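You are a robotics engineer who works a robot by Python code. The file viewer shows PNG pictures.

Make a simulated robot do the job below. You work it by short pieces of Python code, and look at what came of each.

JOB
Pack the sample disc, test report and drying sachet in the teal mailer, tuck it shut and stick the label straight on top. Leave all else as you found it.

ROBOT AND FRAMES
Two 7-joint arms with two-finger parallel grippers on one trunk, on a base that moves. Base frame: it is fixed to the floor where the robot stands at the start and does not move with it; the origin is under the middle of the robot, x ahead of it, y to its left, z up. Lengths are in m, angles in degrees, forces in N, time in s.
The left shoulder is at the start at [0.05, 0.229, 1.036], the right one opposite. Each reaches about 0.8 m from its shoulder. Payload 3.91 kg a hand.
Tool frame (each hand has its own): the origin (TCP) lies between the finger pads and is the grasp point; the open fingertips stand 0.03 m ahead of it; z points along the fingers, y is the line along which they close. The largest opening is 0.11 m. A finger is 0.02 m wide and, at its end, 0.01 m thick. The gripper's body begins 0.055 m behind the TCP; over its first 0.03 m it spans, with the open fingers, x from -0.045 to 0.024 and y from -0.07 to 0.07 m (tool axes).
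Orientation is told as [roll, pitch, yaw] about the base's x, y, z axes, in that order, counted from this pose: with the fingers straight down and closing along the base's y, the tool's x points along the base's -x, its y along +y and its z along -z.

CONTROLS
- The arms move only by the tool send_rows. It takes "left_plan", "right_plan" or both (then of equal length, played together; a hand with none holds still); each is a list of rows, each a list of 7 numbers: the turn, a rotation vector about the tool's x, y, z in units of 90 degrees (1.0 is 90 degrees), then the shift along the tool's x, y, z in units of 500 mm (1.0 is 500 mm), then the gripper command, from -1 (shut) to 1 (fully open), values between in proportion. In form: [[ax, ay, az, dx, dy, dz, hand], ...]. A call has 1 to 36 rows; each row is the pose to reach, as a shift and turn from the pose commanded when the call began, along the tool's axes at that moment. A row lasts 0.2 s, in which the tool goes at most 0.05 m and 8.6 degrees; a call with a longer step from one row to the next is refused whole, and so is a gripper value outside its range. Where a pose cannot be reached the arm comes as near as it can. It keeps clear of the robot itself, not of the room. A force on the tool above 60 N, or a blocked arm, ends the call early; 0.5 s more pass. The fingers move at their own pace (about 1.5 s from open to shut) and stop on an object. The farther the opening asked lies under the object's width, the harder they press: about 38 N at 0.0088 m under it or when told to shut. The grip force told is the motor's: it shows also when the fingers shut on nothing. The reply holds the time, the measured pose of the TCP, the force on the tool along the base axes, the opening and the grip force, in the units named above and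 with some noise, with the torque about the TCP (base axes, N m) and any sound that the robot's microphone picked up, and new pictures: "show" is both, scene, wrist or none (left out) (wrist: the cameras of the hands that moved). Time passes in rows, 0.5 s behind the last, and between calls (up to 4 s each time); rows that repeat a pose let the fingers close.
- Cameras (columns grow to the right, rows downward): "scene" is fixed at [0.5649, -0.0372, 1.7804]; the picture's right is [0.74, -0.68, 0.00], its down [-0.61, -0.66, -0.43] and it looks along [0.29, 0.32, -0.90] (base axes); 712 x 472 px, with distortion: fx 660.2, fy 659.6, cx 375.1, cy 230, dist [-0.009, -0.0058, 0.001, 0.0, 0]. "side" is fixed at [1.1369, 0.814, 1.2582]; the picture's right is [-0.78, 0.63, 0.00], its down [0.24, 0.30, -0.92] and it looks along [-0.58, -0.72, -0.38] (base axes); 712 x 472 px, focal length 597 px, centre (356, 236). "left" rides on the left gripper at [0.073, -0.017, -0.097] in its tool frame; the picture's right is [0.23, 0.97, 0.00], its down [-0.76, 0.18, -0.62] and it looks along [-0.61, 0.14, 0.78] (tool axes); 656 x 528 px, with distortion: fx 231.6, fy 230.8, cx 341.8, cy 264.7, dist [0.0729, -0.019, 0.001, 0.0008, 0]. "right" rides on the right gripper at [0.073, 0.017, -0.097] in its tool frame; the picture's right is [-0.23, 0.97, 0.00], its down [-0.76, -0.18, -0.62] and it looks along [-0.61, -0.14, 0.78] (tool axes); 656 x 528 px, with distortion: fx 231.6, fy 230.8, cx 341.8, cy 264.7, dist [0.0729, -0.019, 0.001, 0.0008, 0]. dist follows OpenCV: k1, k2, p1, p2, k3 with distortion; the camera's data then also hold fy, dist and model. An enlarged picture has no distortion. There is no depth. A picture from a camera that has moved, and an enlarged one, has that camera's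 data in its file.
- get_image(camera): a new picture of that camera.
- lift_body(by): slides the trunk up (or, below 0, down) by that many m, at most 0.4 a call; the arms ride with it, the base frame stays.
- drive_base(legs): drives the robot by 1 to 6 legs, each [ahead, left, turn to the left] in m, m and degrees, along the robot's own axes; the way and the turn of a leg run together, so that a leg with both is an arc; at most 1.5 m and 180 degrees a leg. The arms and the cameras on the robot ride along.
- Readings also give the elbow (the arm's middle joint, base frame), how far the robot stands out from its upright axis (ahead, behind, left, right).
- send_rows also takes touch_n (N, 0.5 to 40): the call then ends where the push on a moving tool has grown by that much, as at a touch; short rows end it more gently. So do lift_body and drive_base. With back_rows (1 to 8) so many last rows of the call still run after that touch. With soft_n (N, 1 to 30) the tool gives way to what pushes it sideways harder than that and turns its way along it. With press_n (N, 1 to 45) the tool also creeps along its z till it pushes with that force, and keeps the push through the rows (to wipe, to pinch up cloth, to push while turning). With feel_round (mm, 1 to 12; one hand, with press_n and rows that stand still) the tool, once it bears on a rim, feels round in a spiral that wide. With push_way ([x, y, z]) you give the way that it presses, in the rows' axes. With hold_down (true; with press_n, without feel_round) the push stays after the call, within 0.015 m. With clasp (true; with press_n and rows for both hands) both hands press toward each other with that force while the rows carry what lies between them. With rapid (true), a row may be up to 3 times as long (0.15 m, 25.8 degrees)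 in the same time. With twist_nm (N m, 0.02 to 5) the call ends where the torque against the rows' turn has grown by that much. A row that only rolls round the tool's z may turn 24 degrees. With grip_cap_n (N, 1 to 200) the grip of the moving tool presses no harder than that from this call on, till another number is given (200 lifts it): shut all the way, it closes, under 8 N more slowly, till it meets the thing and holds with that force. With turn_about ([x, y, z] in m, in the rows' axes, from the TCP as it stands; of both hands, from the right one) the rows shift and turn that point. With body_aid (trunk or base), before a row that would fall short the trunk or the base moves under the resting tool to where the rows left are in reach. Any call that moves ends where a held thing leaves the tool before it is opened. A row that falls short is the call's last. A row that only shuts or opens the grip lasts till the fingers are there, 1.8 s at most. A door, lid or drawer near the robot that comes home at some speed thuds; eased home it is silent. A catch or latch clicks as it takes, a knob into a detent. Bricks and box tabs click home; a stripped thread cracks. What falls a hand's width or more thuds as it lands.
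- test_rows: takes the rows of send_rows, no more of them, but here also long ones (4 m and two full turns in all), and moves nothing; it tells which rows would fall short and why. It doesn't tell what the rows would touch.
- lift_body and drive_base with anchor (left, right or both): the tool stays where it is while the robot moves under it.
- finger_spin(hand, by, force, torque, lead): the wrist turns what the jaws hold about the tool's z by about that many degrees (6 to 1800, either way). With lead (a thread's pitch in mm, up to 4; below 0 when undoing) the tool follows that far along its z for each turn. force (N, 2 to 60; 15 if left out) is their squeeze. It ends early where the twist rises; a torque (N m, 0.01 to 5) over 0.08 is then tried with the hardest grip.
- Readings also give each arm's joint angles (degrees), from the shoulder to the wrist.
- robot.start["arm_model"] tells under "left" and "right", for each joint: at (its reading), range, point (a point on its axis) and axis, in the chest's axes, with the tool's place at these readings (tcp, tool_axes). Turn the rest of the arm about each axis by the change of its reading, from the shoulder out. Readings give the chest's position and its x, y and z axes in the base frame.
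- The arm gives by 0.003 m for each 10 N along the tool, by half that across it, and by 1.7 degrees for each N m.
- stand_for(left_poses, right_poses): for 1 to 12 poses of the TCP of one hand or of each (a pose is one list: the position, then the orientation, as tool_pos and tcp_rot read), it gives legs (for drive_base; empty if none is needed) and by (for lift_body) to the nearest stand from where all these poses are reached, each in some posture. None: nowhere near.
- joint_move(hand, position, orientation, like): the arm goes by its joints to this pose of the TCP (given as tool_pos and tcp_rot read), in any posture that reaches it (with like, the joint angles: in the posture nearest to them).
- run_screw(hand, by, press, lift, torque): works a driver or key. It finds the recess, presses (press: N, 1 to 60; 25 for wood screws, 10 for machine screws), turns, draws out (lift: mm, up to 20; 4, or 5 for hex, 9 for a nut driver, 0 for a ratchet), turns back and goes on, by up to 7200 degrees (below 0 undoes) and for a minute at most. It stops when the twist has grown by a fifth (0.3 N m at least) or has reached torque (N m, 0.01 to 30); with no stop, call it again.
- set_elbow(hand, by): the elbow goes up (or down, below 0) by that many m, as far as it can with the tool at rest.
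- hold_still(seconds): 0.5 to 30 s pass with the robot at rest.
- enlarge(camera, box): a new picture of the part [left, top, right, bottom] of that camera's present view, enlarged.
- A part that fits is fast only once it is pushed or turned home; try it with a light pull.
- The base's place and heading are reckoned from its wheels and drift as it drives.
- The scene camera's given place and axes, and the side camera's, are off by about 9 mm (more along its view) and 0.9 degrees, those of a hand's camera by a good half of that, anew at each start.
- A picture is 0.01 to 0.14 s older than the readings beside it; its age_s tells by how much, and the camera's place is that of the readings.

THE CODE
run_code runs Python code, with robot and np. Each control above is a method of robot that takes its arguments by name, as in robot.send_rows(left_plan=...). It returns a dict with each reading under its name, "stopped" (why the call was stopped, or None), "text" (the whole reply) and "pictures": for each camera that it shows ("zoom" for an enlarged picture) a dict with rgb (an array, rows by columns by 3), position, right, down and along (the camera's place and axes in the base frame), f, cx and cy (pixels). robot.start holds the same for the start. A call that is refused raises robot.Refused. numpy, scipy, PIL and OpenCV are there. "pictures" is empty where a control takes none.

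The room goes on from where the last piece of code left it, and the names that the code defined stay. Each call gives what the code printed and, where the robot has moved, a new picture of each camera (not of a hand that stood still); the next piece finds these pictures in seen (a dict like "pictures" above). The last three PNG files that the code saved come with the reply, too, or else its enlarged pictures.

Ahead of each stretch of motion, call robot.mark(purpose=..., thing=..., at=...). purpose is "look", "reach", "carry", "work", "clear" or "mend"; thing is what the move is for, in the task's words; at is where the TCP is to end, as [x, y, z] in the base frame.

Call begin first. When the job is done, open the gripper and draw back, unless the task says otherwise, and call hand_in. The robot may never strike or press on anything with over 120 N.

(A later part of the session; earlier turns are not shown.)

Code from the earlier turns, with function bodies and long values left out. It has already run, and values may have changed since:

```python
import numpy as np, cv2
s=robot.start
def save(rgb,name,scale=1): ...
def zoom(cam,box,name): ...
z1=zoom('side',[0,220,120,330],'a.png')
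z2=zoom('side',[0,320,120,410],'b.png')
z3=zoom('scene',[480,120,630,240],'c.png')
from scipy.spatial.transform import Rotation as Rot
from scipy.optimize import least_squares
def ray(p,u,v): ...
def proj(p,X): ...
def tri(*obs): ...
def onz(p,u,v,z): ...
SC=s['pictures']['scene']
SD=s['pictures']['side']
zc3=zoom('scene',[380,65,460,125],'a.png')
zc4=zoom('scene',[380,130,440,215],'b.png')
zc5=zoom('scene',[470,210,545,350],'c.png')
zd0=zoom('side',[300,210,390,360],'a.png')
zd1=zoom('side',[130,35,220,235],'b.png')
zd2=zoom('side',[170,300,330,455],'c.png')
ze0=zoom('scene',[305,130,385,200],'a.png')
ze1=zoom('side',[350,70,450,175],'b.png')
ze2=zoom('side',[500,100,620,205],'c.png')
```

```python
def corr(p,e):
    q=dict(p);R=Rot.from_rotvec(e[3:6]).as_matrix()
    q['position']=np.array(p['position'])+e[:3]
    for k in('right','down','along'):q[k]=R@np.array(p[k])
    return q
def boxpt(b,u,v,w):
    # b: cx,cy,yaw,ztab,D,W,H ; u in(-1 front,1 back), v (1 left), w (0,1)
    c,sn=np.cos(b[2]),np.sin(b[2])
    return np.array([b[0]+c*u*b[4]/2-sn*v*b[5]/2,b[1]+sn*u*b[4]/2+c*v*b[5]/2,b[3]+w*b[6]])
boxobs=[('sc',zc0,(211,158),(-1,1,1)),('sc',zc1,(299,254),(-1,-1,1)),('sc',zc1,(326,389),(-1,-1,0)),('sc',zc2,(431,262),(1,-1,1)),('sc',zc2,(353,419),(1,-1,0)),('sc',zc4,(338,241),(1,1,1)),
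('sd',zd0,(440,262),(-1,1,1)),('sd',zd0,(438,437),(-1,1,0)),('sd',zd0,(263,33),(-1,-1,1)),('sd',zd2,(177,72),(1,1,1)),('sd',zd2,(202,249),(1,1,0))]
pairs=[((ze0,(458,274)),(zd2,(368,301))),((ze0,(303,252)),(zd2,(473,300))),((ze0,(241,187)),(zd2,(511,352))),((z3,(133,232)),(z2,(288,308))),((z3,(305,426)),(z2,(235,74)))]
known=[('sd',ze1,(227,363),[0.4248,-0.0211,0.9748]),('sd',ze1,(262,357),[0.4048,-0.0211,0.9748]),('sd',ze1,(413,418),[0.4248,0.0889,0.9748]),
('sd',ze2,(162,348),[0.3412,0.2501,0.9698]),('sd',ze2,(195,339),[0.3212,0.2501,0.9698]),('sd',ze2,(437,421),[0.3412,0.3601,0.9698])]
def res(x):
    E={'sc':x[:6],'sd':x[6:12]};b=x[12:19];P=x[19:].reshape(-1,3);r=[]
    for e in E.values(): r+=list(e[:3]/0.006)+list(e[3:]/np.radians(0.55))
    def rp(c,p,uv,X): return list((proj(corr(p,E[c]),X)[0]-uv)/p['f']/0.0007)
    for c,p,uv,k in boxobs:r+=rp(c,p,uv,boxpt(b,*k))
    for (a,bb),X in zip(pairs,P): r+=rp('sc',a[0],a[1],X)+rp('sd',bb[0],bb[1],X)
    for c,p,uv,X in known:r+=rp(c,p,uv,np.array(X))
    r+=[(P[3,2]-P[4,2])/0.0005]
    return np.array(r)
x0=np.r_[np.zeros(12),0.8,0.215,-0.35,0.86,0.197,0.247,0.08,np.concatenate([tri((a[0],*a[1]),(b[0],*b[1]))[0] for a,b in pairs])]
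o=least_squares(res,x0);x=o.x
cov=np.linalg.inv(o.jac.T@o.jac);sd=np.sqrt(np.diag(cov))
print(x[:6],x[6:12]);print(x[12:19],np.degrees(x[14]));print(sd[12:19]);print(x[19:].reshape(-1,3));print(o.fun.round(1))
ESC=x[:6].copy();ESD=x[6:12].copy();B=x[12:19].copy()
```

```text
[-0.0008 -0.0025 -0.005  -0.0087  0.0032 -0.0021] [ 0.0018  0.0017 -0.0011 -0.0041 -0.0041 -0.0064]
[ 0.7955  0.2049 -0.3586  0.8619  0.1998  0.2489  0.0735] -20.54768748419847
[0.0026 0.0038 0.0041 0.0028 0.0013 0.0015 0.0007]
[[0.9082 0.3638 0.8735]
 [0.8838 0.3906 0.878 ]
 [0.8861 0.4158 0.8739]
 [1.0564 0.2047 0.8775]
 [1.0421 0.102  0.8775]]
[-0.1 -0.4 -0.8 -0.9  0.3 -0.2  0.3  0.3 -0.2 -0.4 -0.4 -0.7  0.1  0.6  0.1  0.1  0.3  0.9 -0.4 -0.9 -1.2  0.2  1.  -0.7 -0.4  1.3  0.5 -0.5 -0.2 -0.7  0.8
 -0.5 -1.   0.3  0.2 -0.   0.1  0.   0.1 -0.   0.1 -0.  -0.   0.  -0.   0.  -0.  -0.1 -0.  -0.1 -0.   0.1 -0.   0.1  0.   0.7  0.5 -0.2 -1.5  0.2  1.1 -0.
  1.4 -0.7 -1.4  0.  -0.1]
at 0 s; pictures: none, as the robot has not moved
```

```python
ZT=B[3]
def bframe(B):
    c,sn=np.cos(B[2]),np.sin(B[2]);return np.array([B[0],B[1],B[3]]),np.array([[c,-sn,0],[sn,c,0],[0,0,1]])
BO,BR=bframe(B)
tob=lambda X:(np.array(X)-BO)@BR
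fromb=lambda X:BO+np.array(X)@BR.T
csc=lambda p:corr(p,ESC)
csd=lambda p:corr(p,ESD)
print('side cam in box',tob(csd(SD)['position']),'scene',tob(csc(SC)['position']))
# lid corner left
print('lid corner L',tob(tri((csc(zc3),351,272),(csd(zd1),340,240))[0]))
print('wing tip L',tob(tri((csc(zc3),181,85),(csd(zd1),355,355))[0]))
def onplane(p,u,v,P0,n):
    o,d=ray(p,u,v);return o+d*((P0-o)@n)/(d@n)
L=tob(tri((csc(zc3),351,272),(csd(zd1),340,240))[0])
h=np.array([B[4]/2-0.0015,0,B[6]])
e=np.array([L[0]-h[0],0,L[2]-h[2]]);print('lid len',np.linalg.norm(e),np.degrees(np.arctan2(e[0],e[2])));e/=np.linalg.norm(e)
n=np.array([-e[2],0,e[0]])
def lid(p,u,v):
    X=tob(onplane(csc(p),u,v,fromb(h+n*0.0015),BR@n))-h;return np.array([X@e,X[1]]).round(4)
for nm,p,u,v in [('wingL tip',zc3,173,87),('wingL 2',zc3,154,380),('wingL root',zc3,341,299),('lidL',zc3,345,275),('tuckL root',zc3,360,295),('tuckL 1',zc3,378,120),('tuckL2',zc3,387,86),('tuckL3',zc3,405,78),('tuckL4',zc3,430,95),('tuckL5',zc3,455,132),
 ('wingL c',zc4,284,0),('wingL c',zc4,297,85),('wingL c',zc4,313,165),('wingL c',zc4,336,240),('hingeL',zc4,352,278),('foldL',zc4,385,0),
 ('tuckR a',zc5,341,0),('tuckR b',zc5,355,28),('tuckR c',zc5,363,57),('tuckR d',zc5,365,85),('tuckR root',zc5,338,154),('lidR',zc5,342,171),('wingR root',zc5,340,182),('wingR tip',zc5,416,381),('wingR 2',zc5,368,450),('wingR c',zc5,330,440),('wingR c',zc5,300,422),('wingR c',zc5,272,392),('hingeR',zc2,376,177),('foldR',zc2,460,0)]:
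    print(nm,lid(p,u,v))
print('wall top', [tob(onz(csc(zc0),u,v,ZT+B[6])) for u,v in [(211,158),(250,161),(268,209),(228,193),(246,188),(712,55),(665,0)]])
print('wall top R', [tob(onz(csc(zc1),u,v,ZT+B[6])) for u,v in [(308,166),(329,223),(288,212),(306,207),(712,8),(712,88)]])
print('floor', tob(onz(csc(zc0),360,455,ZT+.003)),tob(onz(csc(zc4),322,405,ZT+.003)),tob(onz(csc(zc4),370,475,ZT+.003)))
rep=np.array([onz(csc(z3),u,v,0.8775) for u,v in [(133,232),(305,426),(587,237),(409,54)]]);print('report',rep,np.linalg.norm(rep-np.roll(rep,1,0),axis=1),rep.mean(0))
sa=np.array([onz(csc(ze0),u,v,0.871) for u,v in [(174,175),(347,83),(515,320),(338,422)]]);print('sachet',sa,np.linalg.norm(sa-np.roll(sa,1,0),axis=1),sa.mean(0))
print('table',[onz(csc(SC),u,v,ZT) for u,v in [(197,130),(315,472),(527,25),(680,255)]])
print('table side',[onz(csd(SD),u,v,ZT) for u,v in [(244,115),(400,310),(530,470)]])
print('sign',[onz(csd(SD),u,v,ZT) for u,v in [(61,255),(177,240)]])
zdisc=zoom('scene',[570,230,712,390],'a.png')
```

```text
side cam in box [0.107  0.6925 0.3952] scene [-0.1308 -0.3102  0.9135]
lid corner L [0.0996 0.1112 0.2681]
wing tip L [0.0999 0.1741 0.239 ]
lid len 0.1946112233180581 0.35707594973736445
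wingL tip [0.1672 0.173 ]
wingL 2 [0.0868 0.1735]
wingL root [0.1905 0.1099]
lidL [0.197  0.1095]
tuckL root [0.1987 0.1042]
tuckL 1 [0.2391 0.105 ]
tuckL2 [0.2484 0.1036]
tuckL3 [0.2558 0.0987]
tuckL4 [0.2608 0.0912]
tuckL5 [0.2623 0.0832]
wingL c [0.0617 0.1615]
wingL c [0.0383 0.1506]
wingL c [0.0186 0.1378]
wingL c [0.0066 0.1211]
hingeL [0.0043 0.1103]
foldL [0.1333 0.1095]
tuckR a [ 0.2625 -0.0854]
tuckR b [ 0.2616 -0.0947]
tuckR c [ 0.2563 -0.102 ]
tuckR d [ 0.2473 -0.1071]
tuckR root [ 0.1999 -0.1088]
lidR [ 0.1959 -0.1132]
wingR root [ 0.1896 -0.1144]
wingR tip [ 0.1661 -0.1764]
wingR 2 [ 0.0885 -0.1768]
wingR c [ 0.0529 -0.162 ]
wingR c [ 0.0282 -0.1469]
wingR c [ 0.0119 -0.129 ]
hingeR [ 0.0054 -0.1138]
foldR [ 0.0714 -0.1137]
wall top [array([-0.0998,  0.1248,  0.0735]), array([-0.0956,  0.1227,  0.0735]), array([-0.0956,  0.1158,  0.0735]), array([-0.0994,  0.1196,  0.0735]), array([-0.0972,  0.1194,  0.0735]), array([-0.0395,  0.1153,  0.0735]), array([-0.0422,  0.1245,  0.0735])]
wall top R [array([-0.0956, -0.1159,  0.0735]), array([-0.0957, -0.1225,  0.0735]), array([-0.0994, -0.1197,  0.0735]), array([-0.0974, -0.1199,  0.0735]), array([-0.0488, -0.1163,  0.0735]), array([-0.0521, -0.1244,  0.0735])]
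floor [-0.093   0.1141  0.003 ] [0.0934 0.1137 0.003 ] [0.0971 0.0887 0.003 ]
report [[1.0564 0.2046 0.8775]
 [1.0422 0.102  0.8775]
 [1.1875 0.0813 0.8775]
 [1.2018 0.1851 0.8775]] [0.1466 0.1036 0.1468 0.1048] [1.122  0.1433 0.8775]
sachet [[0.8777 0.4303 0.871 ]
 [0.9248 0.4219 0.871 ]
 [0.9105 0.3467 0.871 ]
 [0.8623 0.3544 0.871 ]] [0.0775 0.0479 0.0765 0.0488] [0.8938 0.3883 0.871 ]
table [array([0.7663, 0.608 , 0.8619]), array([0.5643, 0.0714, 0.8619]), array([1.337 , 0.3906, 0.8619]), array([ 1.1695, -0.0666,  0.8619])]
table side [array([ 0.1525, -1.0097,  0.8619]), array([0.6563, 0.3104, 0.8619]), array([0.7624, 0.5933, 0.8619])]
sign [array([ 0.9563, -0.1706,  0.8619]), array([ 0.7855, -0.1095,  0.8619])]
a.png (475, 712, 3) {'position': array([ 0.5649, -0.0372,  1.7804]), 'right': array([ 0.7367, -0.6762,  0.    ]), 'down': array([-0.609 , -0.6634, -0.4347]), 'along': array([ 0.294 ,  0.3202, -0.9006]), 'f': 1951.4, 'cx': -406.8, 'cy': 0.4, 'age_s': 0.032}
at 0 s; pictures: a.png
```

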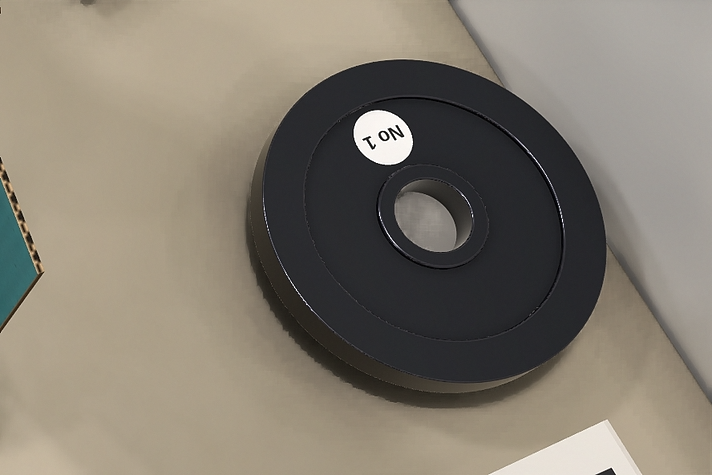

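```python
pts=[(263,195),(275,128),(330,74),(400,60),(480,76),(560,130),(606,230),(590,315),(540,365),(470,383),(390,367),(310,307)]
for z in (0.89,0.895,0.90,0.905):
    P=np.array([onz(csc(zdisc),u,v,z) for u,v in pts])[:,:2]
    o=least_squares(lambda c:np.linalg.norm(P-c[:2],axis=1)-c[2],[1,0,.08])
    P2=np.array([onz(csd(z1),u,v,z) for u,v in [(0,102),(100,96),(200,110),(239,150),(200,202),(100,249),(0,277)]])[:,:2]
    print(z,o.x,tob([*o.x[:2],z]),np.abs(o.fun).max(),(np.linalg.norm(P2-o.x[:2],axis=1)-o.x[2]))
print('rep',tob(rep),tob(rep.mean(0)),'sa',tob(sa.mean(0)))
print('robot',tob([0,0,0]),'table',tob([0.7663,0.608,ZT]),tob([0.5643,0.0714,ZT]),tob([1.337,0.3906,ZT]),'sign',tob([0.9563,-0.1706,ZT]),tob([0.7855,-0.1095,ZT]))
print('sign top', tob(tri((csc(SC),712,375),(csd(SD),82,61))[0]),tri((csc(zdisc),608,420),(csd(zd1),137,60)),tob(tri((csc(zdisc),608,420),(csd(zd1),137,60))[0]),tob(onz(csc(SC),528,460,ZT)))
r=robot.stand_for(left_poses=[[1.122,0.143,0.895,0,0,-8]]);print(r['text'] if r else r)
r=robot.stand_for(right_poses=[[1.0,-0.06,0.915,0,0,-20]]);print(r['text'] if r else r)
zr=zoom('side',[390,150,660,472],'a.png')
zr2=zoom('side',[290,0,712,240],'b.png')
zr3=zoom('right',[330,130,656,400],'c.png')
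```

```text
0.89 [ 1.0688 -0.0892  0.0812] [ 0.3591 -0.1795  0.0281] 0.0009017945230910124 [ 0.0435  0.0404  0.0307  0.0136 -0.0065 -0.0277 -0.0408]
0.895 [ 1.0659 -0.089   0.0808] [ 0.3563 -0.1802  0.0331] 0.0008967016663334187 [ 0.0296  0.0271  0.0199  0.0076 -0.0064 -0.0211 -0.0295]
0.9 [ 1.0631 -0.0887  0.0803] [ 0.3536 -0.1809  0.0381] 0.0008916088093861158 [ 0.0157  0.0139  0.0099  0.0033 -0.004  -0.0127 -0.0178]
0.905 [ 1.0602 -0.0884  0.0798] [ 0.3508 -0.1817  0.0431] 0.000886515951797423 [ 0.0018  0.001   0.0009  0.0009  0.0003 -0.0032 -0.0058]
rep [[ 0.2444  0.0914  0.0156]
 [ 0.2671 -0.0097  0.0156]
 [ 0.4104  0.0219  0.0156]
 [ 0.3874  0.1241  0.0156]] [0.3273 0.0569 0.0156] sa [0.0277 0.2063 0.0091]
robot [-0.673  -0.471  -0.8619] table [-0.1688  0.3673  0.    ] [-0.1697 -0.2061  0.    ] [0.4419 0.364  0.    ] sign [ 0.2823 -0.2951  0.    ] [ 0.101  -0.2979  0.    ]
sign top [ 0.2069 -0.3001  0.3026] (array([ 0.8859, -0.1488,  1.1668]), [0.009366236863328922, 0.009366236863328907]) [ 0.2088 -0.2995  0.3049] [ 0.095  -0.2976  0.    ]
legs: [[0.45, 0.375, 0.0], [0.0, 0.0, -90.0]]
by: 0.0
legs: [[0.375, 0.225, 0.0], [0.0, 0.0, 30.0]]
by: 0.0
a.png (472, 712, 3) {'position': array([1.1369, 0.814 , 1.2582]), 'right': array([-0.7806,  0.6251,  0.    ]), 'down': array([ 0.2395,  0.299 , -0.9237]), 'along': array([-0.5774, -0.721 , -0.3831]), 'f': 875.0, 'cx': 190.2, 'cy': 126.1, 'age_s': 0.039}
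b.png (472, 712, 3) {'position': array([1.1369, 0.814 , 1.2582]), 'right': array([-0.7806,  0.6251,  0.    ]), 'down': array([ 0.2395,  0.299 , -0.9237]), 'along': array([-0.5774, -0.721 , -0.3831]), 'f': 1007.2, 'cx': 111.4, 'cy': 398.2, 'age_s': 0.039}
c.png (527, 656, 3) {'position': array([0.3436, 0.0514, 1.1026]), 'right': array([ 0.2285,  0.9735, -0.0024]), 'down': array([ 0.7616, -0.1773,  0.6234]), 'along': array([ 0.6064, -0.1443, -0.782 ]), 'f': 460.6, 'cx': 47.9, 'cy': 263.4, 'age_s': 0.034}
at 0 s; pictures: scene, side, a.png, b.png, c.png
```

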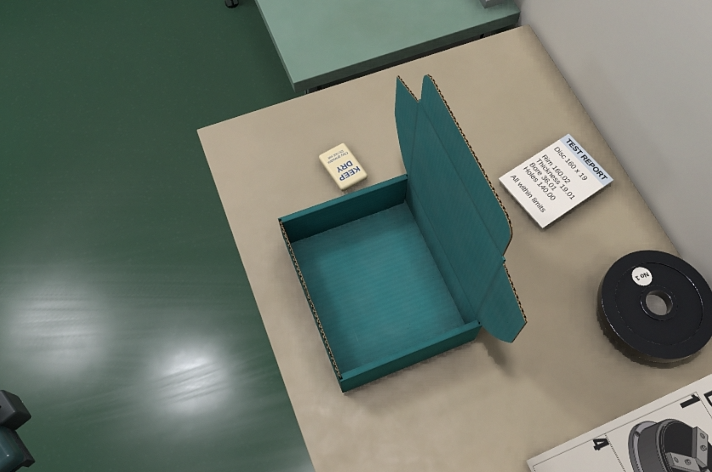

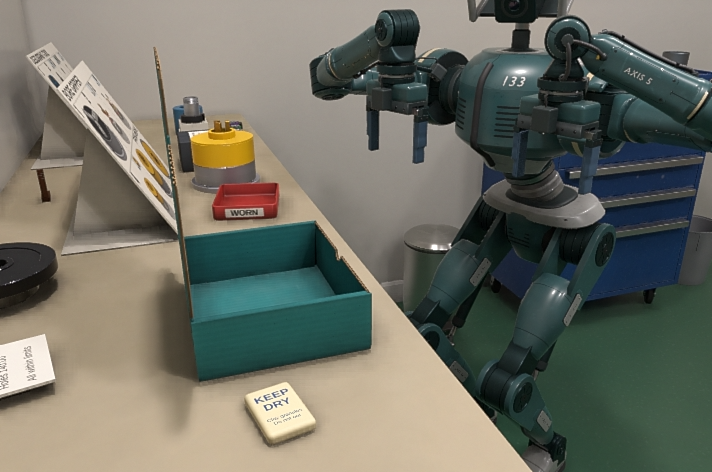

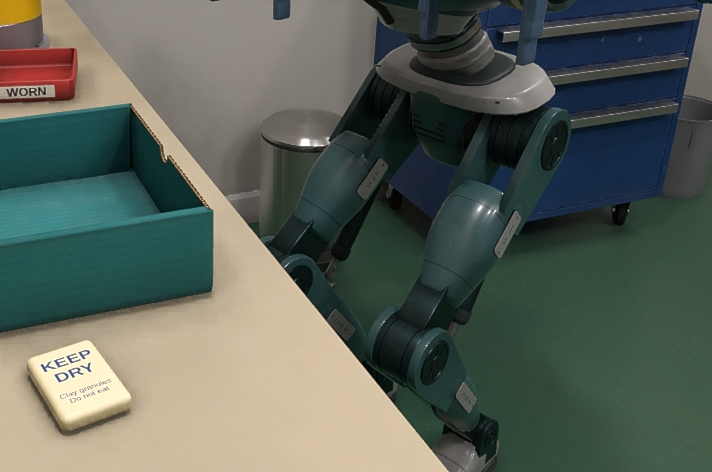

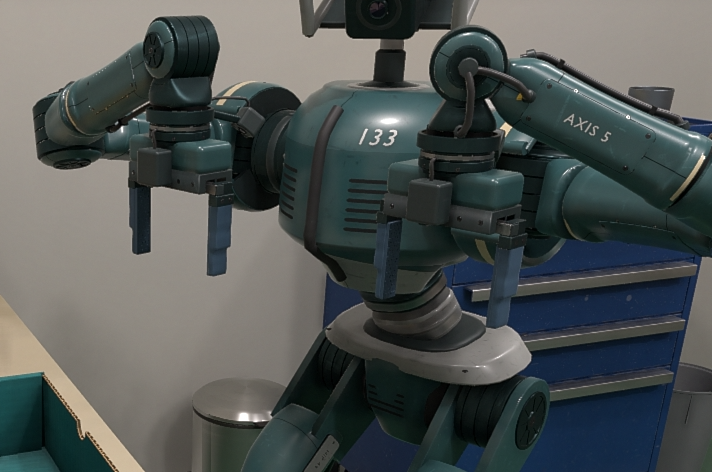

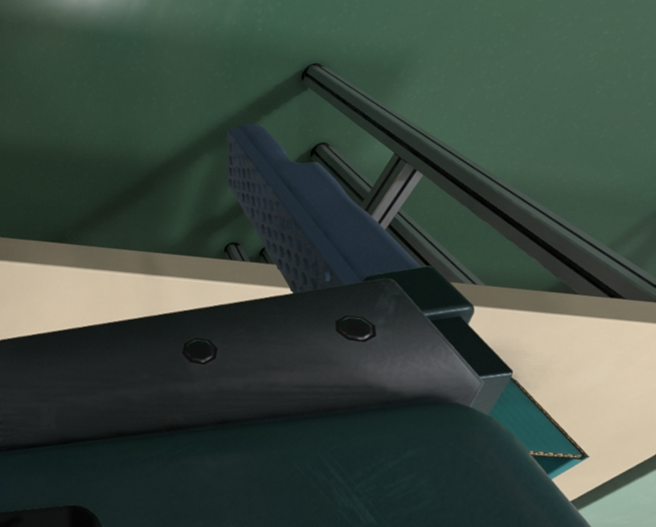

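```python
def onx(p,u,v,x,i=0):
    o,d=ray(p,u,v);return o+d*(x-o[i])/d[i]
print('hip cap',onx(csd(zr),555,147,0.0),'plate side',onx(csd(zr),527,108,0.0),'plate front',onx(csd(zr),410,88,0.0,1))
print('knee',onx(csd(zr),433,362,0.15,1),'ankle',onx(csd(zr),487,441,0.14,1),'thigh front',onx(csd(zr),436,215,0.08,1))
print('chest front',onx(csd(zr2),305,200,0.0,1))
print('sign near edge',[tob(onplane(csd(SD),u,v,fromb([0,-0.298,0]),BR[:,1])) for u,v in [(177,235),(55,92)]])
print('leg',tob(onz(zr3,310,72,0)),tob(onz(s['pictures']['right'],63,110,0)))
r=robot.test_rows(right_plan=[[0,0,0,-0.1,-0.3,0,1],[0,0,0,-0.2,-0.6,0,1]]);print(r)
AM=s['arm_model']
def fk(h,q):
    m=AM[h];R=np.eye(3);t=np.zeros(3);P=[];A=[]
    for i in range(7):
        p=np.array(m['point'][i]);a=np.array(m['axis'][i]);a=a/np.linalg.norm(a)
        P.append(R@p+t);A.append(R@a)
        Ri=Rot.from_rotvec(a*np.radians(q[i]-m['at'][i])).as_matrix()
        t=t+R@(p-Ri@p);R=R@Ri
    return R@np.array(m['tcp'])+t,R@np.array(m['tool_axes']).T,np.array(P),np.array(A)
for h in('left','right'):
    print(h);[print(a) for a in fk(h,np.zeros(7))]
```

```text
hip cap [0.     0.2463 0.7412] plate side [0.     0.1945 0.7864] plate front [0.0203 0.     0.7681]
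knee [0.0936 0.15   0.3504] ankle [-0.1394  0.14    0.0444] thigh front [0.0271 0.08   0.5703]
chest front [0.1707 0.     1.006 ]
sign near edge [array([ 0.0999, -0.298 ,  0.009 ]), array([ 0.2449, -0.298 ,  0.2571])]
leg [-0.1328  0.3323 -0.8619] [-0.1116 -1.344  -0.8619]
{'stopped': None, 'text': 'every row is in reach', 'every row is in reach': '', 'pictures': {}}
left
[ 0.05   0.229 -0.8  ]
[[-1.      0.0003  0.0002]
 [ 0.0003  1.     -0.    ]
 [-0.0002 -0.     -1.    ]]
[[ 0.05    0.1646  0.    ]
 [ 0.05    0.229   0.    ]
 [ 0.05    0.229  -0.093 ]
 [ 0.0699  0.229  -0.31  ]
 [ 0.05    0.229  -0.406 ]
 [ 0.05    0.229  -0.61  ]
 [ 0.05    0.229  -0.665 ]]
[[ 0.     -1.      0.    ]
 [ 1.      0.      0.    ]
 [-0.0001 -0.      1.    ]
 [-0.0001 -1.     -0.    ]
 [-0.0001  0.      1.    ]
 [-0.0001 -1.      0.    ]
 [-0.0002  0.      1.    ]]
right
[ 0.0499 -0.2291 -0.8   ]
[[-1.     -0.     -0.0001]
 [-0.      1.     -0.0001]
 [ 0.0001 -0.0001 -1.    ]]
[[ 0.05   -0.1646  0.    ]
 [ 0.05   -0.229   0.    ]
 [ 0.05   -0.229  -0.093 ]
 [ 0.0699 -0.2291 -0.31  ]
 [ 0.0498 -0.229  -0.406 ]
 [ 0.0499 -0.229  -0.61  ]
 [ 0.0499 -0.229  -0.665 ]]
[[ 0.     -1.      0.    ]
 [-1.      0.     -0.    ]
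 [ 0.     -0.     -1.    ]
 [-0.0001 -1.      0.    ]
 [-0.0001 -0.     -1.    ]
 [ 0.     -1.      0.0001]
 [-0.0001 -0.0001 -1.    ]]
at 0 s; pictures: scene, side
```

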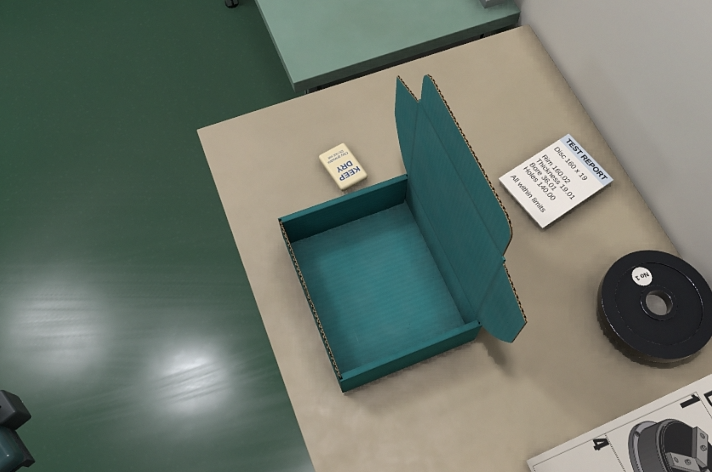

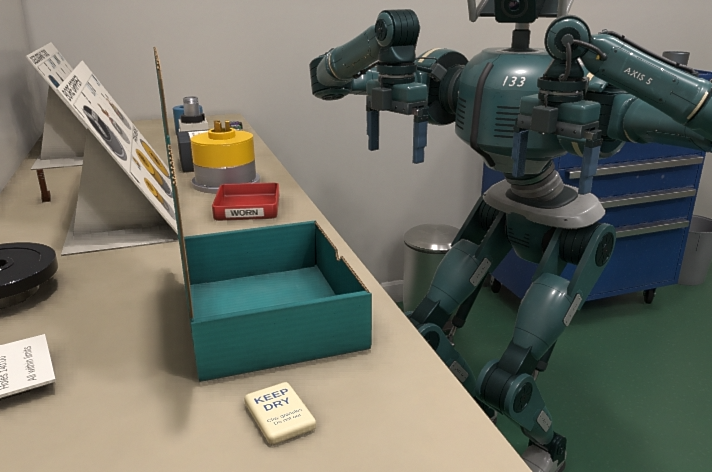

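```python
LOG=[]
def show(r,h=None):
    global last
    last=r;LOG.append(r)
    print('stopped:',r['stopped'])
    for l in r['text'].split('\n'):
        if h and (l.startswith('left_') or l.startswith('right_')) and not l.startswith(h):continue
        if l.startswith('chest axes') or l.startswith('stands out'):continue
        print(l)
robot.mark(purpose='reach',thing='sample disc',at=[0.415,0.034,1.24])
r=robot.lift_body(by=0.235);show(r)
```

```text
stopped: None
time: 3.6
left_tool_pos: [0.3333, 0.3063, 1.2329]
left_tcp_rot: [-0.1, 0.0, 0.0]
left_wrist_force: [-0.1, 0.6, 0.4]
left_wrist_torque: [0.01, 0.02, 0.02]
left_width: 0.11
left_grip_force: 0.1
left_joint angles: [96.3, 71.3, -64.8, 122.0, 109.6, -114.9, 55.5]
left_elbow: [0.1642, 0.5162, 1.2936]
right_tool_pos: [0.4153, 0.033, 1.2389]
right_tcp_rot: [0.0, 0.0, 0.0]
right_wrist_force: [0.2, -0.4, -0.7]
right_wrist_torque: [-0.01, -0.02, -0.01]
right_width: 0.1099
right_grip_force: 0.1
right_joint angles: [97.6, 5.5, -69.8, 85.0, -83.9, 111.3, -98.0]
right_elbow: [0.3556, -0.2415, 1.3182]
trunk travel left (down, up): [-0.491, 0.012]
robot x, y, heading: [0.0003, 0.0007, 0.1]
chest position: [-0.0003, 0.0009, 1.2713]
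at 4 s; pictures: scene, right, left, side
```

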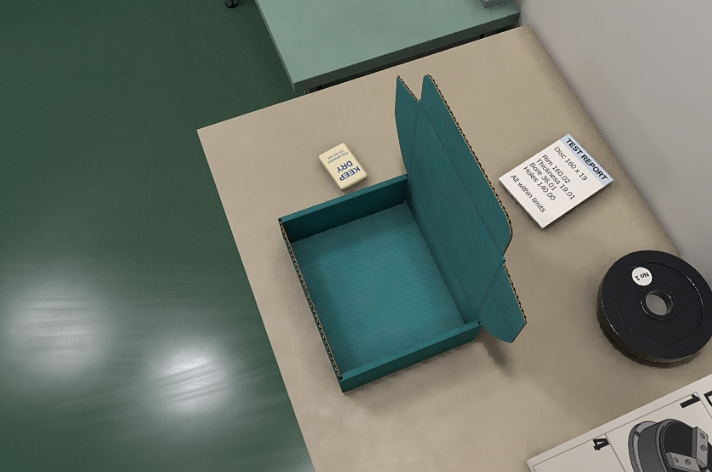

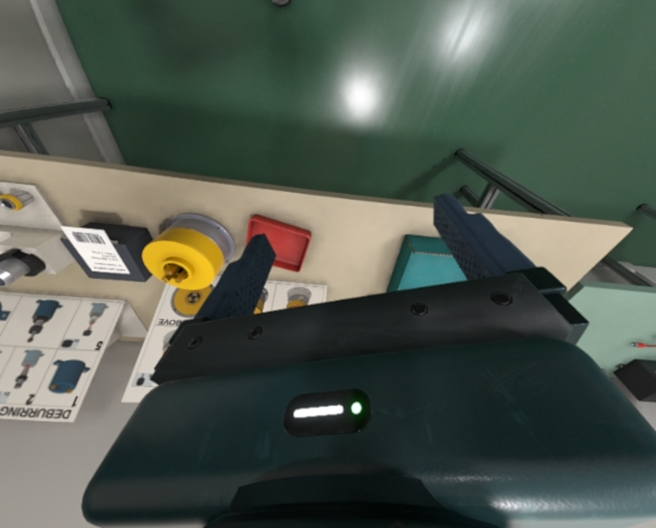

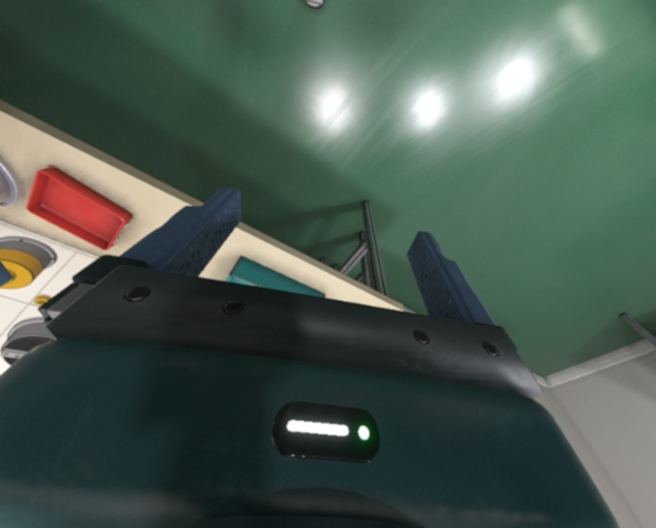

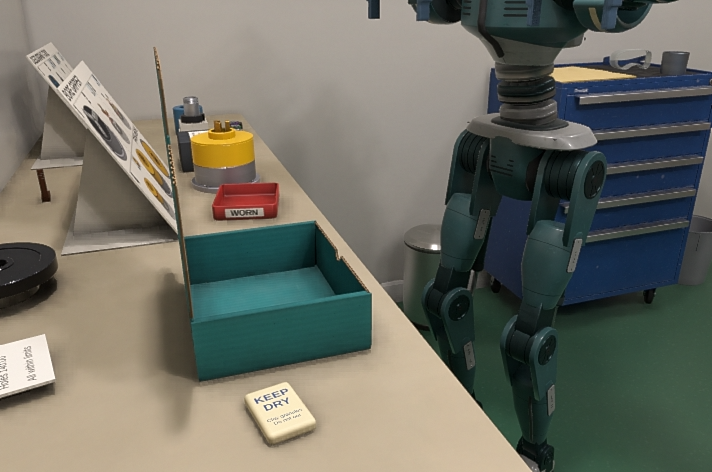

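```python
V1=dict(seen)
zl1=zoom('right',[45,200,175,300],'a.png')
zl2=zoom('right',[370,185,480,300],'b.png')
zl3=zoom('right',[0,150,330,330],'c.png')
```

```text
a.png (527, 656, 3) {'position': array([0.3426, 0.0503, 1.3368]), 'right': array([ 0.2264,  0.974 , -0.0003]), 'down': array([ 0.7625, -0.1771,  0.6223]), 'along': array([ 0.6061, -0.1411, -0.7827]), 'f': 1256.0, 'cx': 1523.2, 'cy': 341.6, 'age_s': 0.03}
b.png (527, 656, 3) {'position': array([0.3426, 0.0503, 1.3368]), 'right': array([ 0.2264,  0.974 , -0.0003]), 'down': array([ 0.7625, -0.1771,  0.6223]), 'along': array([ 0.6061, -0.1411, -0.7827]), 'f': 1065.2, 'cx': -46.6, 'cy': 364.8, 'age_s': 0.03}
c.png (527, 656, 3) {'position': array([0.3426, 0.0503, 1.3368]), 'right': array([ 0.2264,  0.974 , -0.0003]), 'down': array([ 0.7625, -0.1771,  0.6223]), 'along': array([ 0.6061, -0.1411, -0.7827]), 'f': 491.0, 'cx': 680.7, 'cy': 314.8, 'age_s': 0.03}
at 4 s; pictures: a.png, b.png, c.png
```

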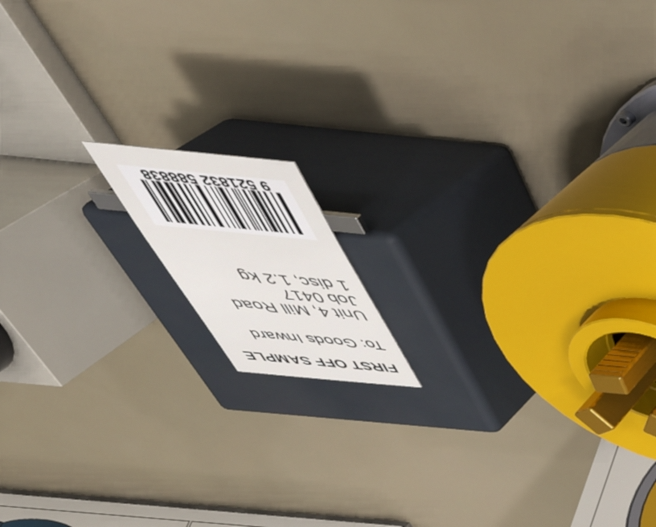

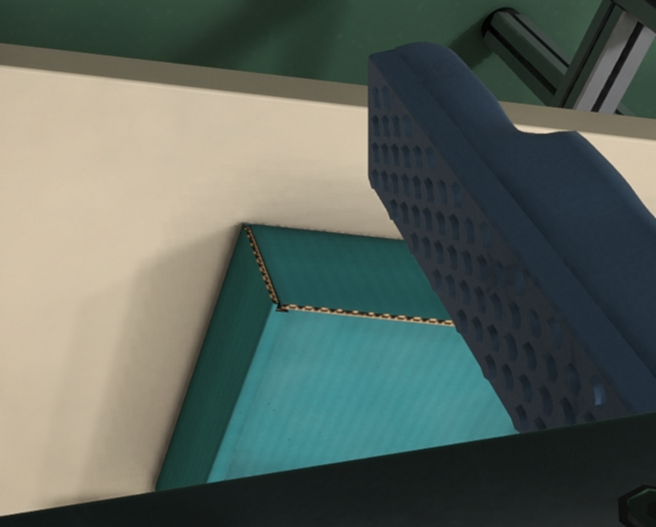

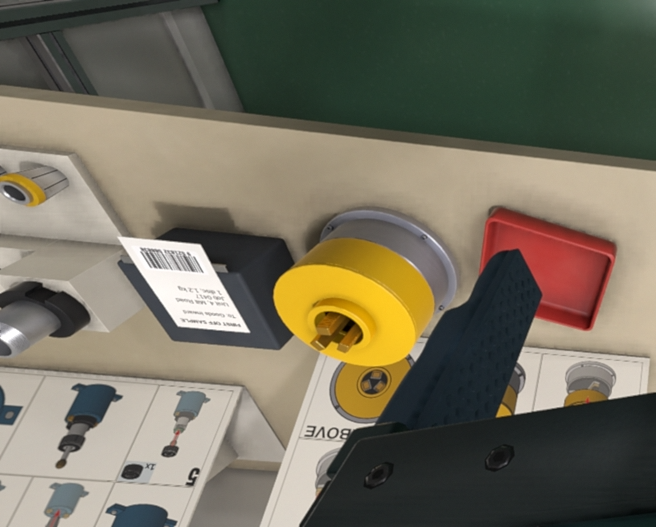

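```python
R0=np.diag([-1.,1,-1])
def Rz(a):return Rot.from_euler('z',a,degrees=True).as_matrix()
def Ry(a):return Rot.from_euler('y',a,degrees=True).as_matrix()
def Rx(a):return Rot.from_euler('x',a,degrees=True).as_matrix()
def rpy2R(r):return Rot.from_euler('xyz',r,degrees=True).as_matrix()@R0
def R2rpy(R):return Rot.from_matrix(R@R0).as_euler('xyz',degrees=True)
def ik(h,p,R,q0,it=60,elb=None,we=0.0):
    q=np.array(q0,float);lo,hi=np.array(AM[h]['range']).T
    for _ in range(it):
        t,Rt,P,A=fk(h,q)
        e=np.r_[p-t,0.3*Rot.from_matrix(R@Rt.T).as_rotvec()]
        if np.linalg.norm(e)<1e-4 and elb is None:break
        J=np.vstack([np.cross(A,t-P).T,0.3*A.T])
        w=np.ones(7)
        for k in range(3):
            Jw=J*w;Ji=Jw.T@np.linalg.inv(Jw@Jw.T+1e-5*np.eye(6));dq=Ji@e
            if elb is not None and _<it-8:
                g=np.zeros(7);g[:3]=np.cross(A[:3],P[3]-P[:3])@elb
                dq+=(np.diag(w)-Ji@Jw)@g*we
            dq=np.degrees(dq);dq*=min(1,12/max(np.abs(dq).max(),1e-9))
            bad=((q+dq>hi)&(dq>0)|(q+dq<lo)&(dq<0))&(w>0)
            if not bad.any():break
            w[bad]=0
        q=np.clip(q+dq,lo,hi)
    t,Rt,P,A=fk(h,q)
    return q,np.linalg.norm(np.r_[p-t,0.3*Rot.from_matrix(R@Rt.T).as_rotvec()])
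# obstacle point clouds (box frame)
def lidpts():
    P=[]
    for y in np.arange(-0.175,0.1751,0.0125):
        top=0.336 if abs(y)<=0.107 else 0.265-(abs(y)-0.11)*0.37
        for z in np.linspace(top,0.08,12):P.append([0.0995,y,z])
    return np.array(P)
LID=lidpts()
SIGN=np.array([[0.097+t*0.152,y,t*0.265] for t in np.linspace(0,1,15) for y in np.linspace(-0.297,-0.72,15)])
def segd(a,b,X):
    t=np.clip((X-a)@(b-a)/((b-a)@(b-a)),0,1);return np.linalg.norm(X-a-np.outer(t,b-a),axis=1).min()
def armb(h,q,st):
    t,Rt,P,A=fk(h,q);Rs=Rz(st[3]);o=np.array(st[:3])
    return o+Rs@t,Rs@Rt,o+P@Rs.T
def clear(h,q,st,X):
    t,Rt,P=armb(h,q,st)
    return min(segd(P[1],P[3],X)-0.06,segd(P[3],P[5],X)-0.045,segd(P[5],t-Rt[:,2]*0.08,X)-0.047,segd(t+Rt@[0,-.06,-.08],t+Rt@[0,.06,-.08],X)-0.03,segd(t+Rt@[0,0,-.1],t+Rt@[0.073,0.017 if h=='right' else -0.017,-.1],X)-0.025)
def ikb(h,p,R,q0,st,**k):
    Rs=Rz(st[3]);return ik(h,Rs.T@(np.array(p)-st[:3]),Rs.T@R,q0,**k)
q0=last['right_joint angles']
zc=1.271-ZT
for st in ([-0.36,0.0,zc,50],[-0.34,0.04,zc,45],[-0.33,0.04,zc,40],[-0.37,-0.02,zc,60],[-0.35,0.08,zc,50]):
    print(st)
    for nm,p,R in [('disc',[0.31,-0.158,0.048],Rz(-120)@R0),('disc',[0.303,-0.182,0.048],Rz(-90)@R0),('disc',[0.32,-0.218,0.048],Rz(-40)@R0),('over',[0.1,-0.15,0.39],Rz(-70)@R0),('inbox',[-0.02,-0.03,0.035],Rz(-45)@R0),('abovebox',[-0.04,-0.03,0.35],Rz(-45)@R0),('rep',[0.31,0.053,0.036],Rz(-167)@R0),('repup',[0.2,0.053,0.39],Rz(-140)@R0),('sach',[0.028,0.206,0.032],Rz(-81)@R0)]:
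        q,e=ikb('right',p,R,q0,st,it=150)
        q2,e2=ikb('right',p,R,q,st,it=80,elb=np.array([0,0,1.]),we=4)
        print(nm,q.round(0),round(e,4),armb('right',q,st)[2][3].round(2),round(clear('right',q,st,LID),3),round(clear('right',q,st,SIGN),3),'| up',q2.round(0),round(e2,4),armb('right',q2,st)[2][3].round(2),round(clear('right',q2,st,LID),3),round(clear('right',q2,st,SIGN),3))
```

```text
[-0.36, 0.0, np.float64(0.4091026373000225), 50]
disc [ 57.  90. -90.  79. -83.  57. -23.] 0.0 [ 0.1 -0.3  0.4] 0.094 0.05 | up [ 56.  90. -90.  79. -83.  57. -23.] 0.0 [ 0.1 -0.3  0.4] 0.094 0.05
disc [ 57.  93. -92.  80. -81.  55. -55.] 0.0 [ 0.09 -0.31  0.41] 0.098 0.036 | up [-56. 126. -28.  80.  -1.  29. -99.] 0.0 [ 0.14 -0.16  0.49] 0.085 0.078
disc [  57.   93.  -94.   73.  -75.   55. -115.] 0.0 [ 0.09 -0.31  0.41] 0.113 0.012 | up [ -57.  121.  -29.   73.   -1.   33. -153.] 0.0 [ 0.14 -0.18  0.48] 0.081 0.051
over [ 79. 119. -45. 127. -62. 114. -44.] 0.0 [-0.03 -0.39  0.45] 0.096 0.246 | up [ 45. 147. -38. 127. -48.  84. -65.] 0.0 [-0.12 -0.35  0.6 ] 0.096 0.246
inbox [  41.   81.  -93.  141. -138.   67.  -14.] 0.0 [ 0.11 -0.27  0.36] 0.022 0.109 | up [  89.   75. -144.  141. -139.   59.   -4.] 0.0 [ 0.13 -0.23  0.39] 0.006 0.124
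abovebox [ 94.  77. -50. 142. -48. 115.  -9.] 0.043 [ 0.13 -0.24  0.43] 0.082 0.151 | up [ 97.  77. -52. 142. -48. 114. -10.] 0.043 [ 0.13 -0.24  0.43] 0.085 0.153
rep [  58.   36. -144.    4. -164.  -70. -172.] 0.2187 [ 0.12 -0.06  0.26] -0.057 0.202 | up [  58.   36. -144.    4. -164.  -70. -172.] 0.2187 [ 0.12 -0.06  0.26] -0.057 0.202
repup [ 98. -22.  67. 100.  78. 114. -71.] 0.0 [-0.04  0.18  0.46] 0.118 0.337 | up [ 98. -22.  67. 100.  78. 114. -71.] 0.0 [-0.04  0.18  0.46] 0.118 0.337
sach [  58.   42.  -85.  104. -117.   80.   14.] 0.0 [ 0.13 -0.07  0.28] -0.055 0.193 | up [ 102.   23. -145.  104.  -89.   39.   25.] 0.0 [0.12 0.04 0.45] -0.016 0.34
[-0.34, 0.04, np.float64(0.4091026373000225), 45]
disc [ 56.  89. -88.  81. -85.  58. -24.] 0.0 [ 0.09 -0.29  0.4 ] 0.09 0.052 | up [  90.   89. -123.   81.  -84.   57.  -24.] 0.0 [ 0.09 -0.29  0.4 ] 0.091 0.053
disc [ 56.  92. -91.  82. -83.  56. -57.] 0.0 [ 0.08 -0.3   0.4 ] 0.095 0.038 | up [-56. 126. -27.  82.  -5.  28. -99.] 0.0 [ 0.15 -0.16  0.49] 0.083 0.078
disc [  56.   92.  -92.   74.  -78.   56. -116.] 0.0 [ 0.08 -0.3   0.4 ] 0.109 0.014 | up [ -56.  121.  -26.   74.   -8.   33. -151.] 0.0 [ 0.14 -0.18  0.48] 0.08 0.05
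over [ 80. 120. -45. 128. -62. 114. -49.] 0.0 [-0.04 -0.38  0.45] 0.096 0.246 | up [ 46. 146. -38. 128. -49.  85. -69.] 0.0 [-0.14 -0.34  0.59] 0.096 0.246
inbox [  35.   81.  -90.  144. -142.   68.  -17.] 0.0 [ 0.1  -0.27  0.35] 0.026 0.116 | up [  85.   76. -144.  144. -143.   61.   -7.] 0.0 [ 0.13 -0.24  0.39] 0.012 0.121
abovebox [119.  77. -73. 136. -44. 115. -19.] 0.0841 [ 0.12 -0.24  0.46] 0.095 0.177 | up [119.  77. -73. 136. -44. 115. -19.] 0.0841 [ 0.12 -0.24  0.46] 0.095 0.177
rep [  56.   35. -137.    2. -164.  -73. -172.] 0.2629 [ 0.12 -0.06  0.25] -0.055 0.202 | up [  56.   35. -137.    2. -164.  -73. -172.] 0.2629 [ 0.12 -0.06  0.25] -0.055 0.202
repup [ 98. -20.  67.  99.  78. 115. -78.] 0.0311 [0.   0.18 0.46] 0.112 0.322 | up [ 98. -20.  67.  99.  78. 115. -78.] 0.0311 [0.   0.18 0.46] 0.112 0.322
sach [  58.   40.  -87.  109. -119.   81.   16.] 0.0 [ 0.14 -0.07  0.28] -0.053 0.19 | up [ 104.   19. -147.  109.  -94.   37.   31.] 0.0 [0.13 0.06 0.46] -0.01 0.354
[-0.33, 0.04, np.float64(0.4091026373000225), 40]
disc [ 56.  83. -84.  81. -90.  62. -22.] 0.0 [ 0.09 -0.31  0.38] 0.088 0.044 | up [ 106.   79. -143.   81.  -80.   54.  -23.] 0.0 [ 0.1  -0.29  0.41] 0.1 0.054
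disc [ 55.  86. -85.  82. -88.  60. -54.] 0.0 [ 0.08 -0.32  0.39] 0.093 0.031 | up [ 110.   84. -146.   82.  -82.   55.  -55.] 0.0 [ 0.09 -0.31  0.41] 0.1 0.036
disc [  55.   86.  -86.   75.  -84.   60. -113.] 0.0 [ 0.08 -0.32  0.39] 0.109 0.007 | up [ 107.   84. -144.   75.  -77.   55. -114.] 0.0 [ 0.09 -0.31  0.41] 0.114 0.012
over [ 168.   88. -133.  129.  -65.  115.  -25.] 0.0908 [ 0.07 -0.33  0.43] 0.073 0.185 | up [ 168.   88. -133.  129.  -65.  115.  -25.] 0.0908 [ 0.07 -0.33  0.43] 0.073 0.185
inbox [  42.   75.  -94.  143. -140.   72.  -18.] 0.0 [ 0.09 -0.29  0.33] 0.024 0.108 | up [  88.   65. -145.  143. -141.   60.   -3.] 0.0 [ 0.14 -0.23  0.39] 0.003 0.119
abovebox [ 92.  67. -45. 144. -45. 115.  -7.] 0.0407 [ 0.14 -0.23  0.43] 0.075 0.147 | up [ 155.   72. -113.  144.  -44.   99.  -23.] 0.0407 [ 0.08 -0.29  0.51] 0.107 0.236
rep [  58.   30. -137.    2. -164.  -73. -172.] 0.2765 [ 0.12 -0.07  0.25] -0.054 0.193 | up [  58.   30. -137.    2. -164.  -73. -172.] 0.2765 [ 0.12 -0.07  0.25] -0.054 0.193
repup [104.  63. -75. 102. -77. 115.  42.] 0.0 [ 0.14 -0.21  0.45] 0.077 0.17 | up [ 156.   52. -146.  102.  -56.   87.   30.] 0.0 [ 0.08 -0.22  0.59] 0.118 0.308
sach [  59.   33.  -88.  106. -119.   83.   15.] 0.0 [ 0.13 -0.07  0.27] -0.057 0.188 | up [  97.   19. -136.  106.  -96.   46.   27.] 0.0 [0.14 0.02 0.43] -0.035 0.313
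[-0.37, -0.02, np.float64(0.4091026373000225), 60]
disc [  62.  100. -103.   80.  -76.   51.  -26.] 0.0 [ 0.1  -0.28  0.42] 0.1 0.06 | up [-47. 119. -39.  80.  -0.  29. -68.] 0.0 [ 0.15 -0.13  0.49] 0.078 0.103
disc [  63.  103. -106.   81.  -74.   50.  -59.] 0.0 [ 0.09 -0.29  0.43] 0.102 0.044 | up [ -42.  117.  -45.   81.   -0.   28. -101.] 0.0 [ 0.15 -0.15  0.49] 0.082 0.079
disc [  65.  103. -110.   73.  -68.   50. -119.] 0.0001 [ 0.09 -0.29  0.42] 0.11 0.02 | up [ -41.  112.  -47.   73.   -0.   33. -155.] 0.0 [ 0.15 -0.17  0.48] 0.077 0.052
over [ 83. 133. -49. 128. -62. 115. -48.] 0.0 [-0.04 -0.38  0.45] 0.096 0.246 | up [ 72. 140. -47. 128. -59. 105. -53.] 0.0 [-0.07 -0.38  0.49] 0.096 0.246
inbox [  34.   89.  -92.  143. -142.   60.   -6.] 0.0 [ 0.13 -0.23  0.39] 0.011 0.124 | up [  55.   89. -113.  143. -142.   60.   -6.] 0.0 [ 0.13 -0.23  0.39] 0.01 0.124
abovebox [ 170.   86. -124.  141.  -45.  113.  -11.] 0.0571 [ 0.13 -0.23  0.44] 0.082 0.166 | up [ 170.   86. -124.  141.  -45.  113.  -11.] 0.0571 [ 0.13 -0.23  0.44] 0.082 0.166
rep [  53.   45. -143.    3. -164.  -71. -172.] 0.1967 [ 0.12 -0.05  0.26] -0.056 0.211 | up [  53.   45. -143.    3. -164.  -71. -172.] 0.1967 [ 0.12 -0.05  0.26] -0.056 0.211
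repup [ 98. -12.  66. 103.  76. 113. -75.] 0.0 [-0.04  0.19  0.46] 0.118 0.337 | up [168.   9. 144. 103.  -0.  62. -17.] 0.0 [-0.05 -0.05  0.7 ] 0.118 0.337
sach [  56.   53.  -83.  108. -116.   77.   18.] 0.0 [ 0.14 -0.06  0.3 ] -0.056 0.2 | up [ 101.   39. -143.  108.  -96.   43.   29.] 0.0 [0.14 0.03 0.44] -0.029 0.327
[-0.35, 0.08, np.float64(0.4091026373000225), 50]
disc [  60.   97. -100.   78.  -76.   53.  -35.] 0.0 [ 0.08 -0.24  0.42] 0.079 0.071 | up [-51. 120. -35.  78.  -0.  31. -76.] 0.0 [ 0.15 -0.11  0.49] 0.073 0.105
disc [  61.  100. -103.   77.  -73.   51.  -69.] 0.0 [ 0.07 -0.25  0.42] 0.087 0.054 | up [ -48.  117.  -39.   77.   -0.   31. -109.] 0.0 [ 0.14 -0.13  0.49] 0.074 0.081
disc [  63.   98. -106.   68.  -66.   52. -129.] 0.0 [ 0.08 -0.25  0.42] 0.082 0.03 | up [ -50.  113.  -38.   68.   -0.   36. -162.] 0.0 [ 0.14 -0.14  0.47] 0.062 0.055
over [ 82. 135. -50. 124. -64. 114. -64.] 0.0 [-0.1  -0.33  0.45] 0.096 0.246 | up [ 71. 143. -49. 124. -61. 104. -69.] 0.0 [-0.13 -0.33  0.5 ] 0.096 0.246
inbox [ -54.  107.  -19.  143. -158.   44.    6.] 0.0112 [ 0.14 -0.16  0.44] -0.017 0.191 | up [ -57.  109.  -18.  143. -160.   43.    9.] 0.0112 [ 0.14 -0.15  0.45] -0.019 0.198
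abovebox [ 160.   84. -111.  139.  -39.  114.  -18.] 0.0968 [ 0.11 -0.21  0.45] 0.074 0.191 | up [ 160.   84. -111.  139.  -39.  114.  -18.] 0.0968 [ 0.11 -0.21  0.45] 0.074 0.191
rep [  80.   45. -143.  102. -153.   50. -170.] 0.3732 [0.16 0.   0.35] -0.041 0.265 | up [  80.   45. -143.  102. -153.   50. -170.] 0.3732 [0.16 0.   0.35] -0.041 0.265
repup [ 97. -15.  65. 108.  74. 113. -88.] 0.0 [0.   0.24 0.46] 0.118 0.337 | up [170.   5. 143. 108.   2.  61. -29.] 0.0 [-0.07 -0.    0.71] 0.118 0.337
sach [  54.   55.  -87.  119. -121.   78.   18.] 0.0 [ 0.14 -0.06  0.3 ] -0.054 0.198 | up [ 102.   37. -147.  119. -108.   43.   36.] 0.0 [0.15 0.05 0.45] -0.022 0.344
at 4 s; pictures: none, as the robot has not moved
```

```python
tg=fromb([-0.36,-0.085,0]);print(tg)
robot.mark(purpose='reach',thing='sample disc',at=[float(tg[0]+0.415),float(tg[1]+0.033),1.239])
r=robot.drive_base(legs=[[float(tg[0]),float(tg[1]),0.0]]);show(r)
```

```text
[0.4286 0.2516 0.8619]
stopped: None
time: 6.8
left_tool_pos: [0.7597, 0.5571, 1.2341]
left_tcp_rot: [-0.1, 0.0, 0.0]
left_wrist_force: [-1.0, -0.4, 0.2]
left_wrist_torque: [0.01, 0.02, 0.01]
left_width: 0.11
left_grip_force: 0.0
left_joint angles: [96.3, 71.3, -64.7, 122.0, 109.6, -114.9, 55.5]
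left_elbow: [0.5896, 0.7671, 1.29]
right_tool_pos: [0.8415, 0.2839, 1.2399]
right_tcp_rot: [0.0, 0.0, 0.0]
right_wrist_force: [-0.3, -0.1, 0.9]
right_wrist_torque: [-0.01, 0.0, 0.0]
right_width: 0.1099
right_grip_force: 0.0
right_joint angles: [97.6, 5.5, -69.8, 84.9, -83.8, 111.4, -98.0]
right_elbow: [0.7815, 0.0087, 1.3227]
trunk travel left (down, up): [-0.491, 0.012]
robot x, y, heading: [0.4261, 0.2491, -0.3]
chest position: [0.4268, 0.2504, 1.2705]
at 7 s; pictures: scene, right, left, side
```

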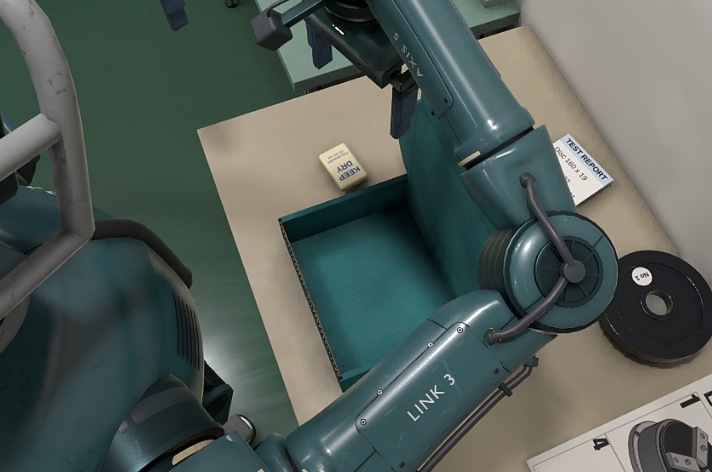

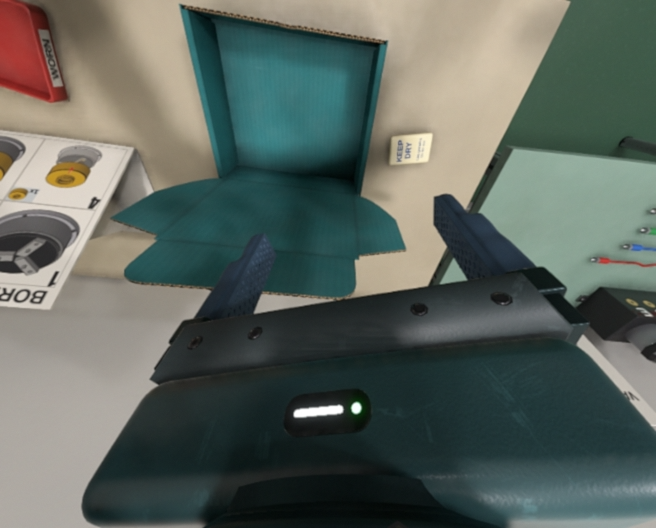

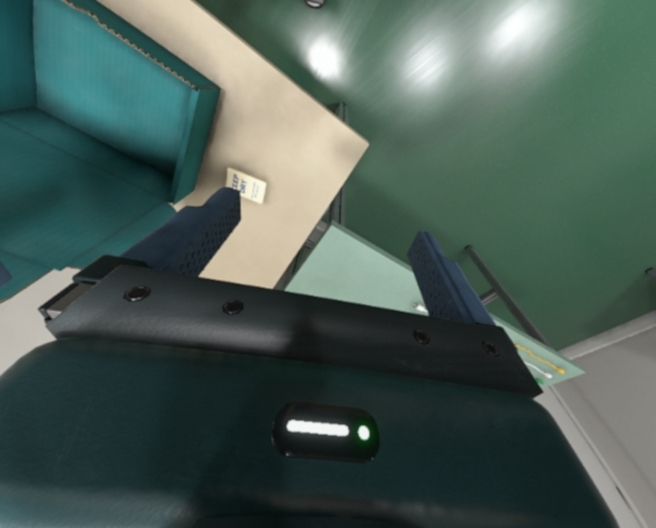

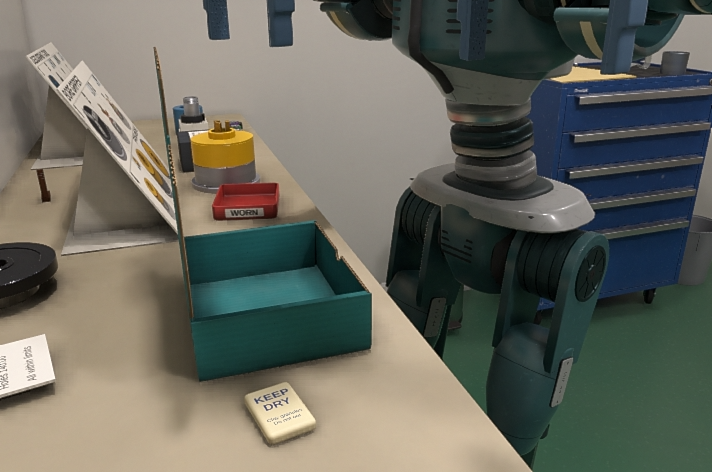

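```python
V2=dict(seen);RA=last
f1=zoom('side',[195,0,305,60],'a.png')
f2=zoom('side',[445,10,650,90],'b.png')
f3=zoom('scene',[290,20,440,150],'c.png')
```

```text
a.png (472, 712, 3) {'position': array([1.1369, 0.814 , 1.2582]), 'right': array([-0.7806,  0.6251,  0.    ]), 'down': array([ 0.2395,  0.299 , -0.9237]), 'along': array([-0.5774, -0.721 , -0.3831]), 'f': 3863.8, 'cx': 1042.1, 'cy': 1527.6, 'age_s': 0.031}
b.png (472, 712, 3) {'position': array([1.1369, 0.814 , 1.2582]), 'right': array([-0.7806,  0.6251,  0.    ]), 'down': array([ 0.2395,  0.299 , -0.9237]), 'along': array([-0.5774, -0.721 , -0.3831]), 'f': 2073.3, 'cx': -309.1, 'cy': 819.7, 'age_s': 0.031}
c.png (475, 712, 3) {'position': array([ 0.5649, -0.0372,  1.7804]), 'right': array([ 0.7367, -0.6762,  0.    ]), 'down': array([-0.609 , -0.6634, -0.4347]), 'along': array([ 0.294 ,  0.3202, -0.9006]), 'f': 2401.3, 'cx': 392.6, 'cy': 766.0, 'age_s': 0.024}
at 7 s; pictures: a.png, b.png, c.png
```

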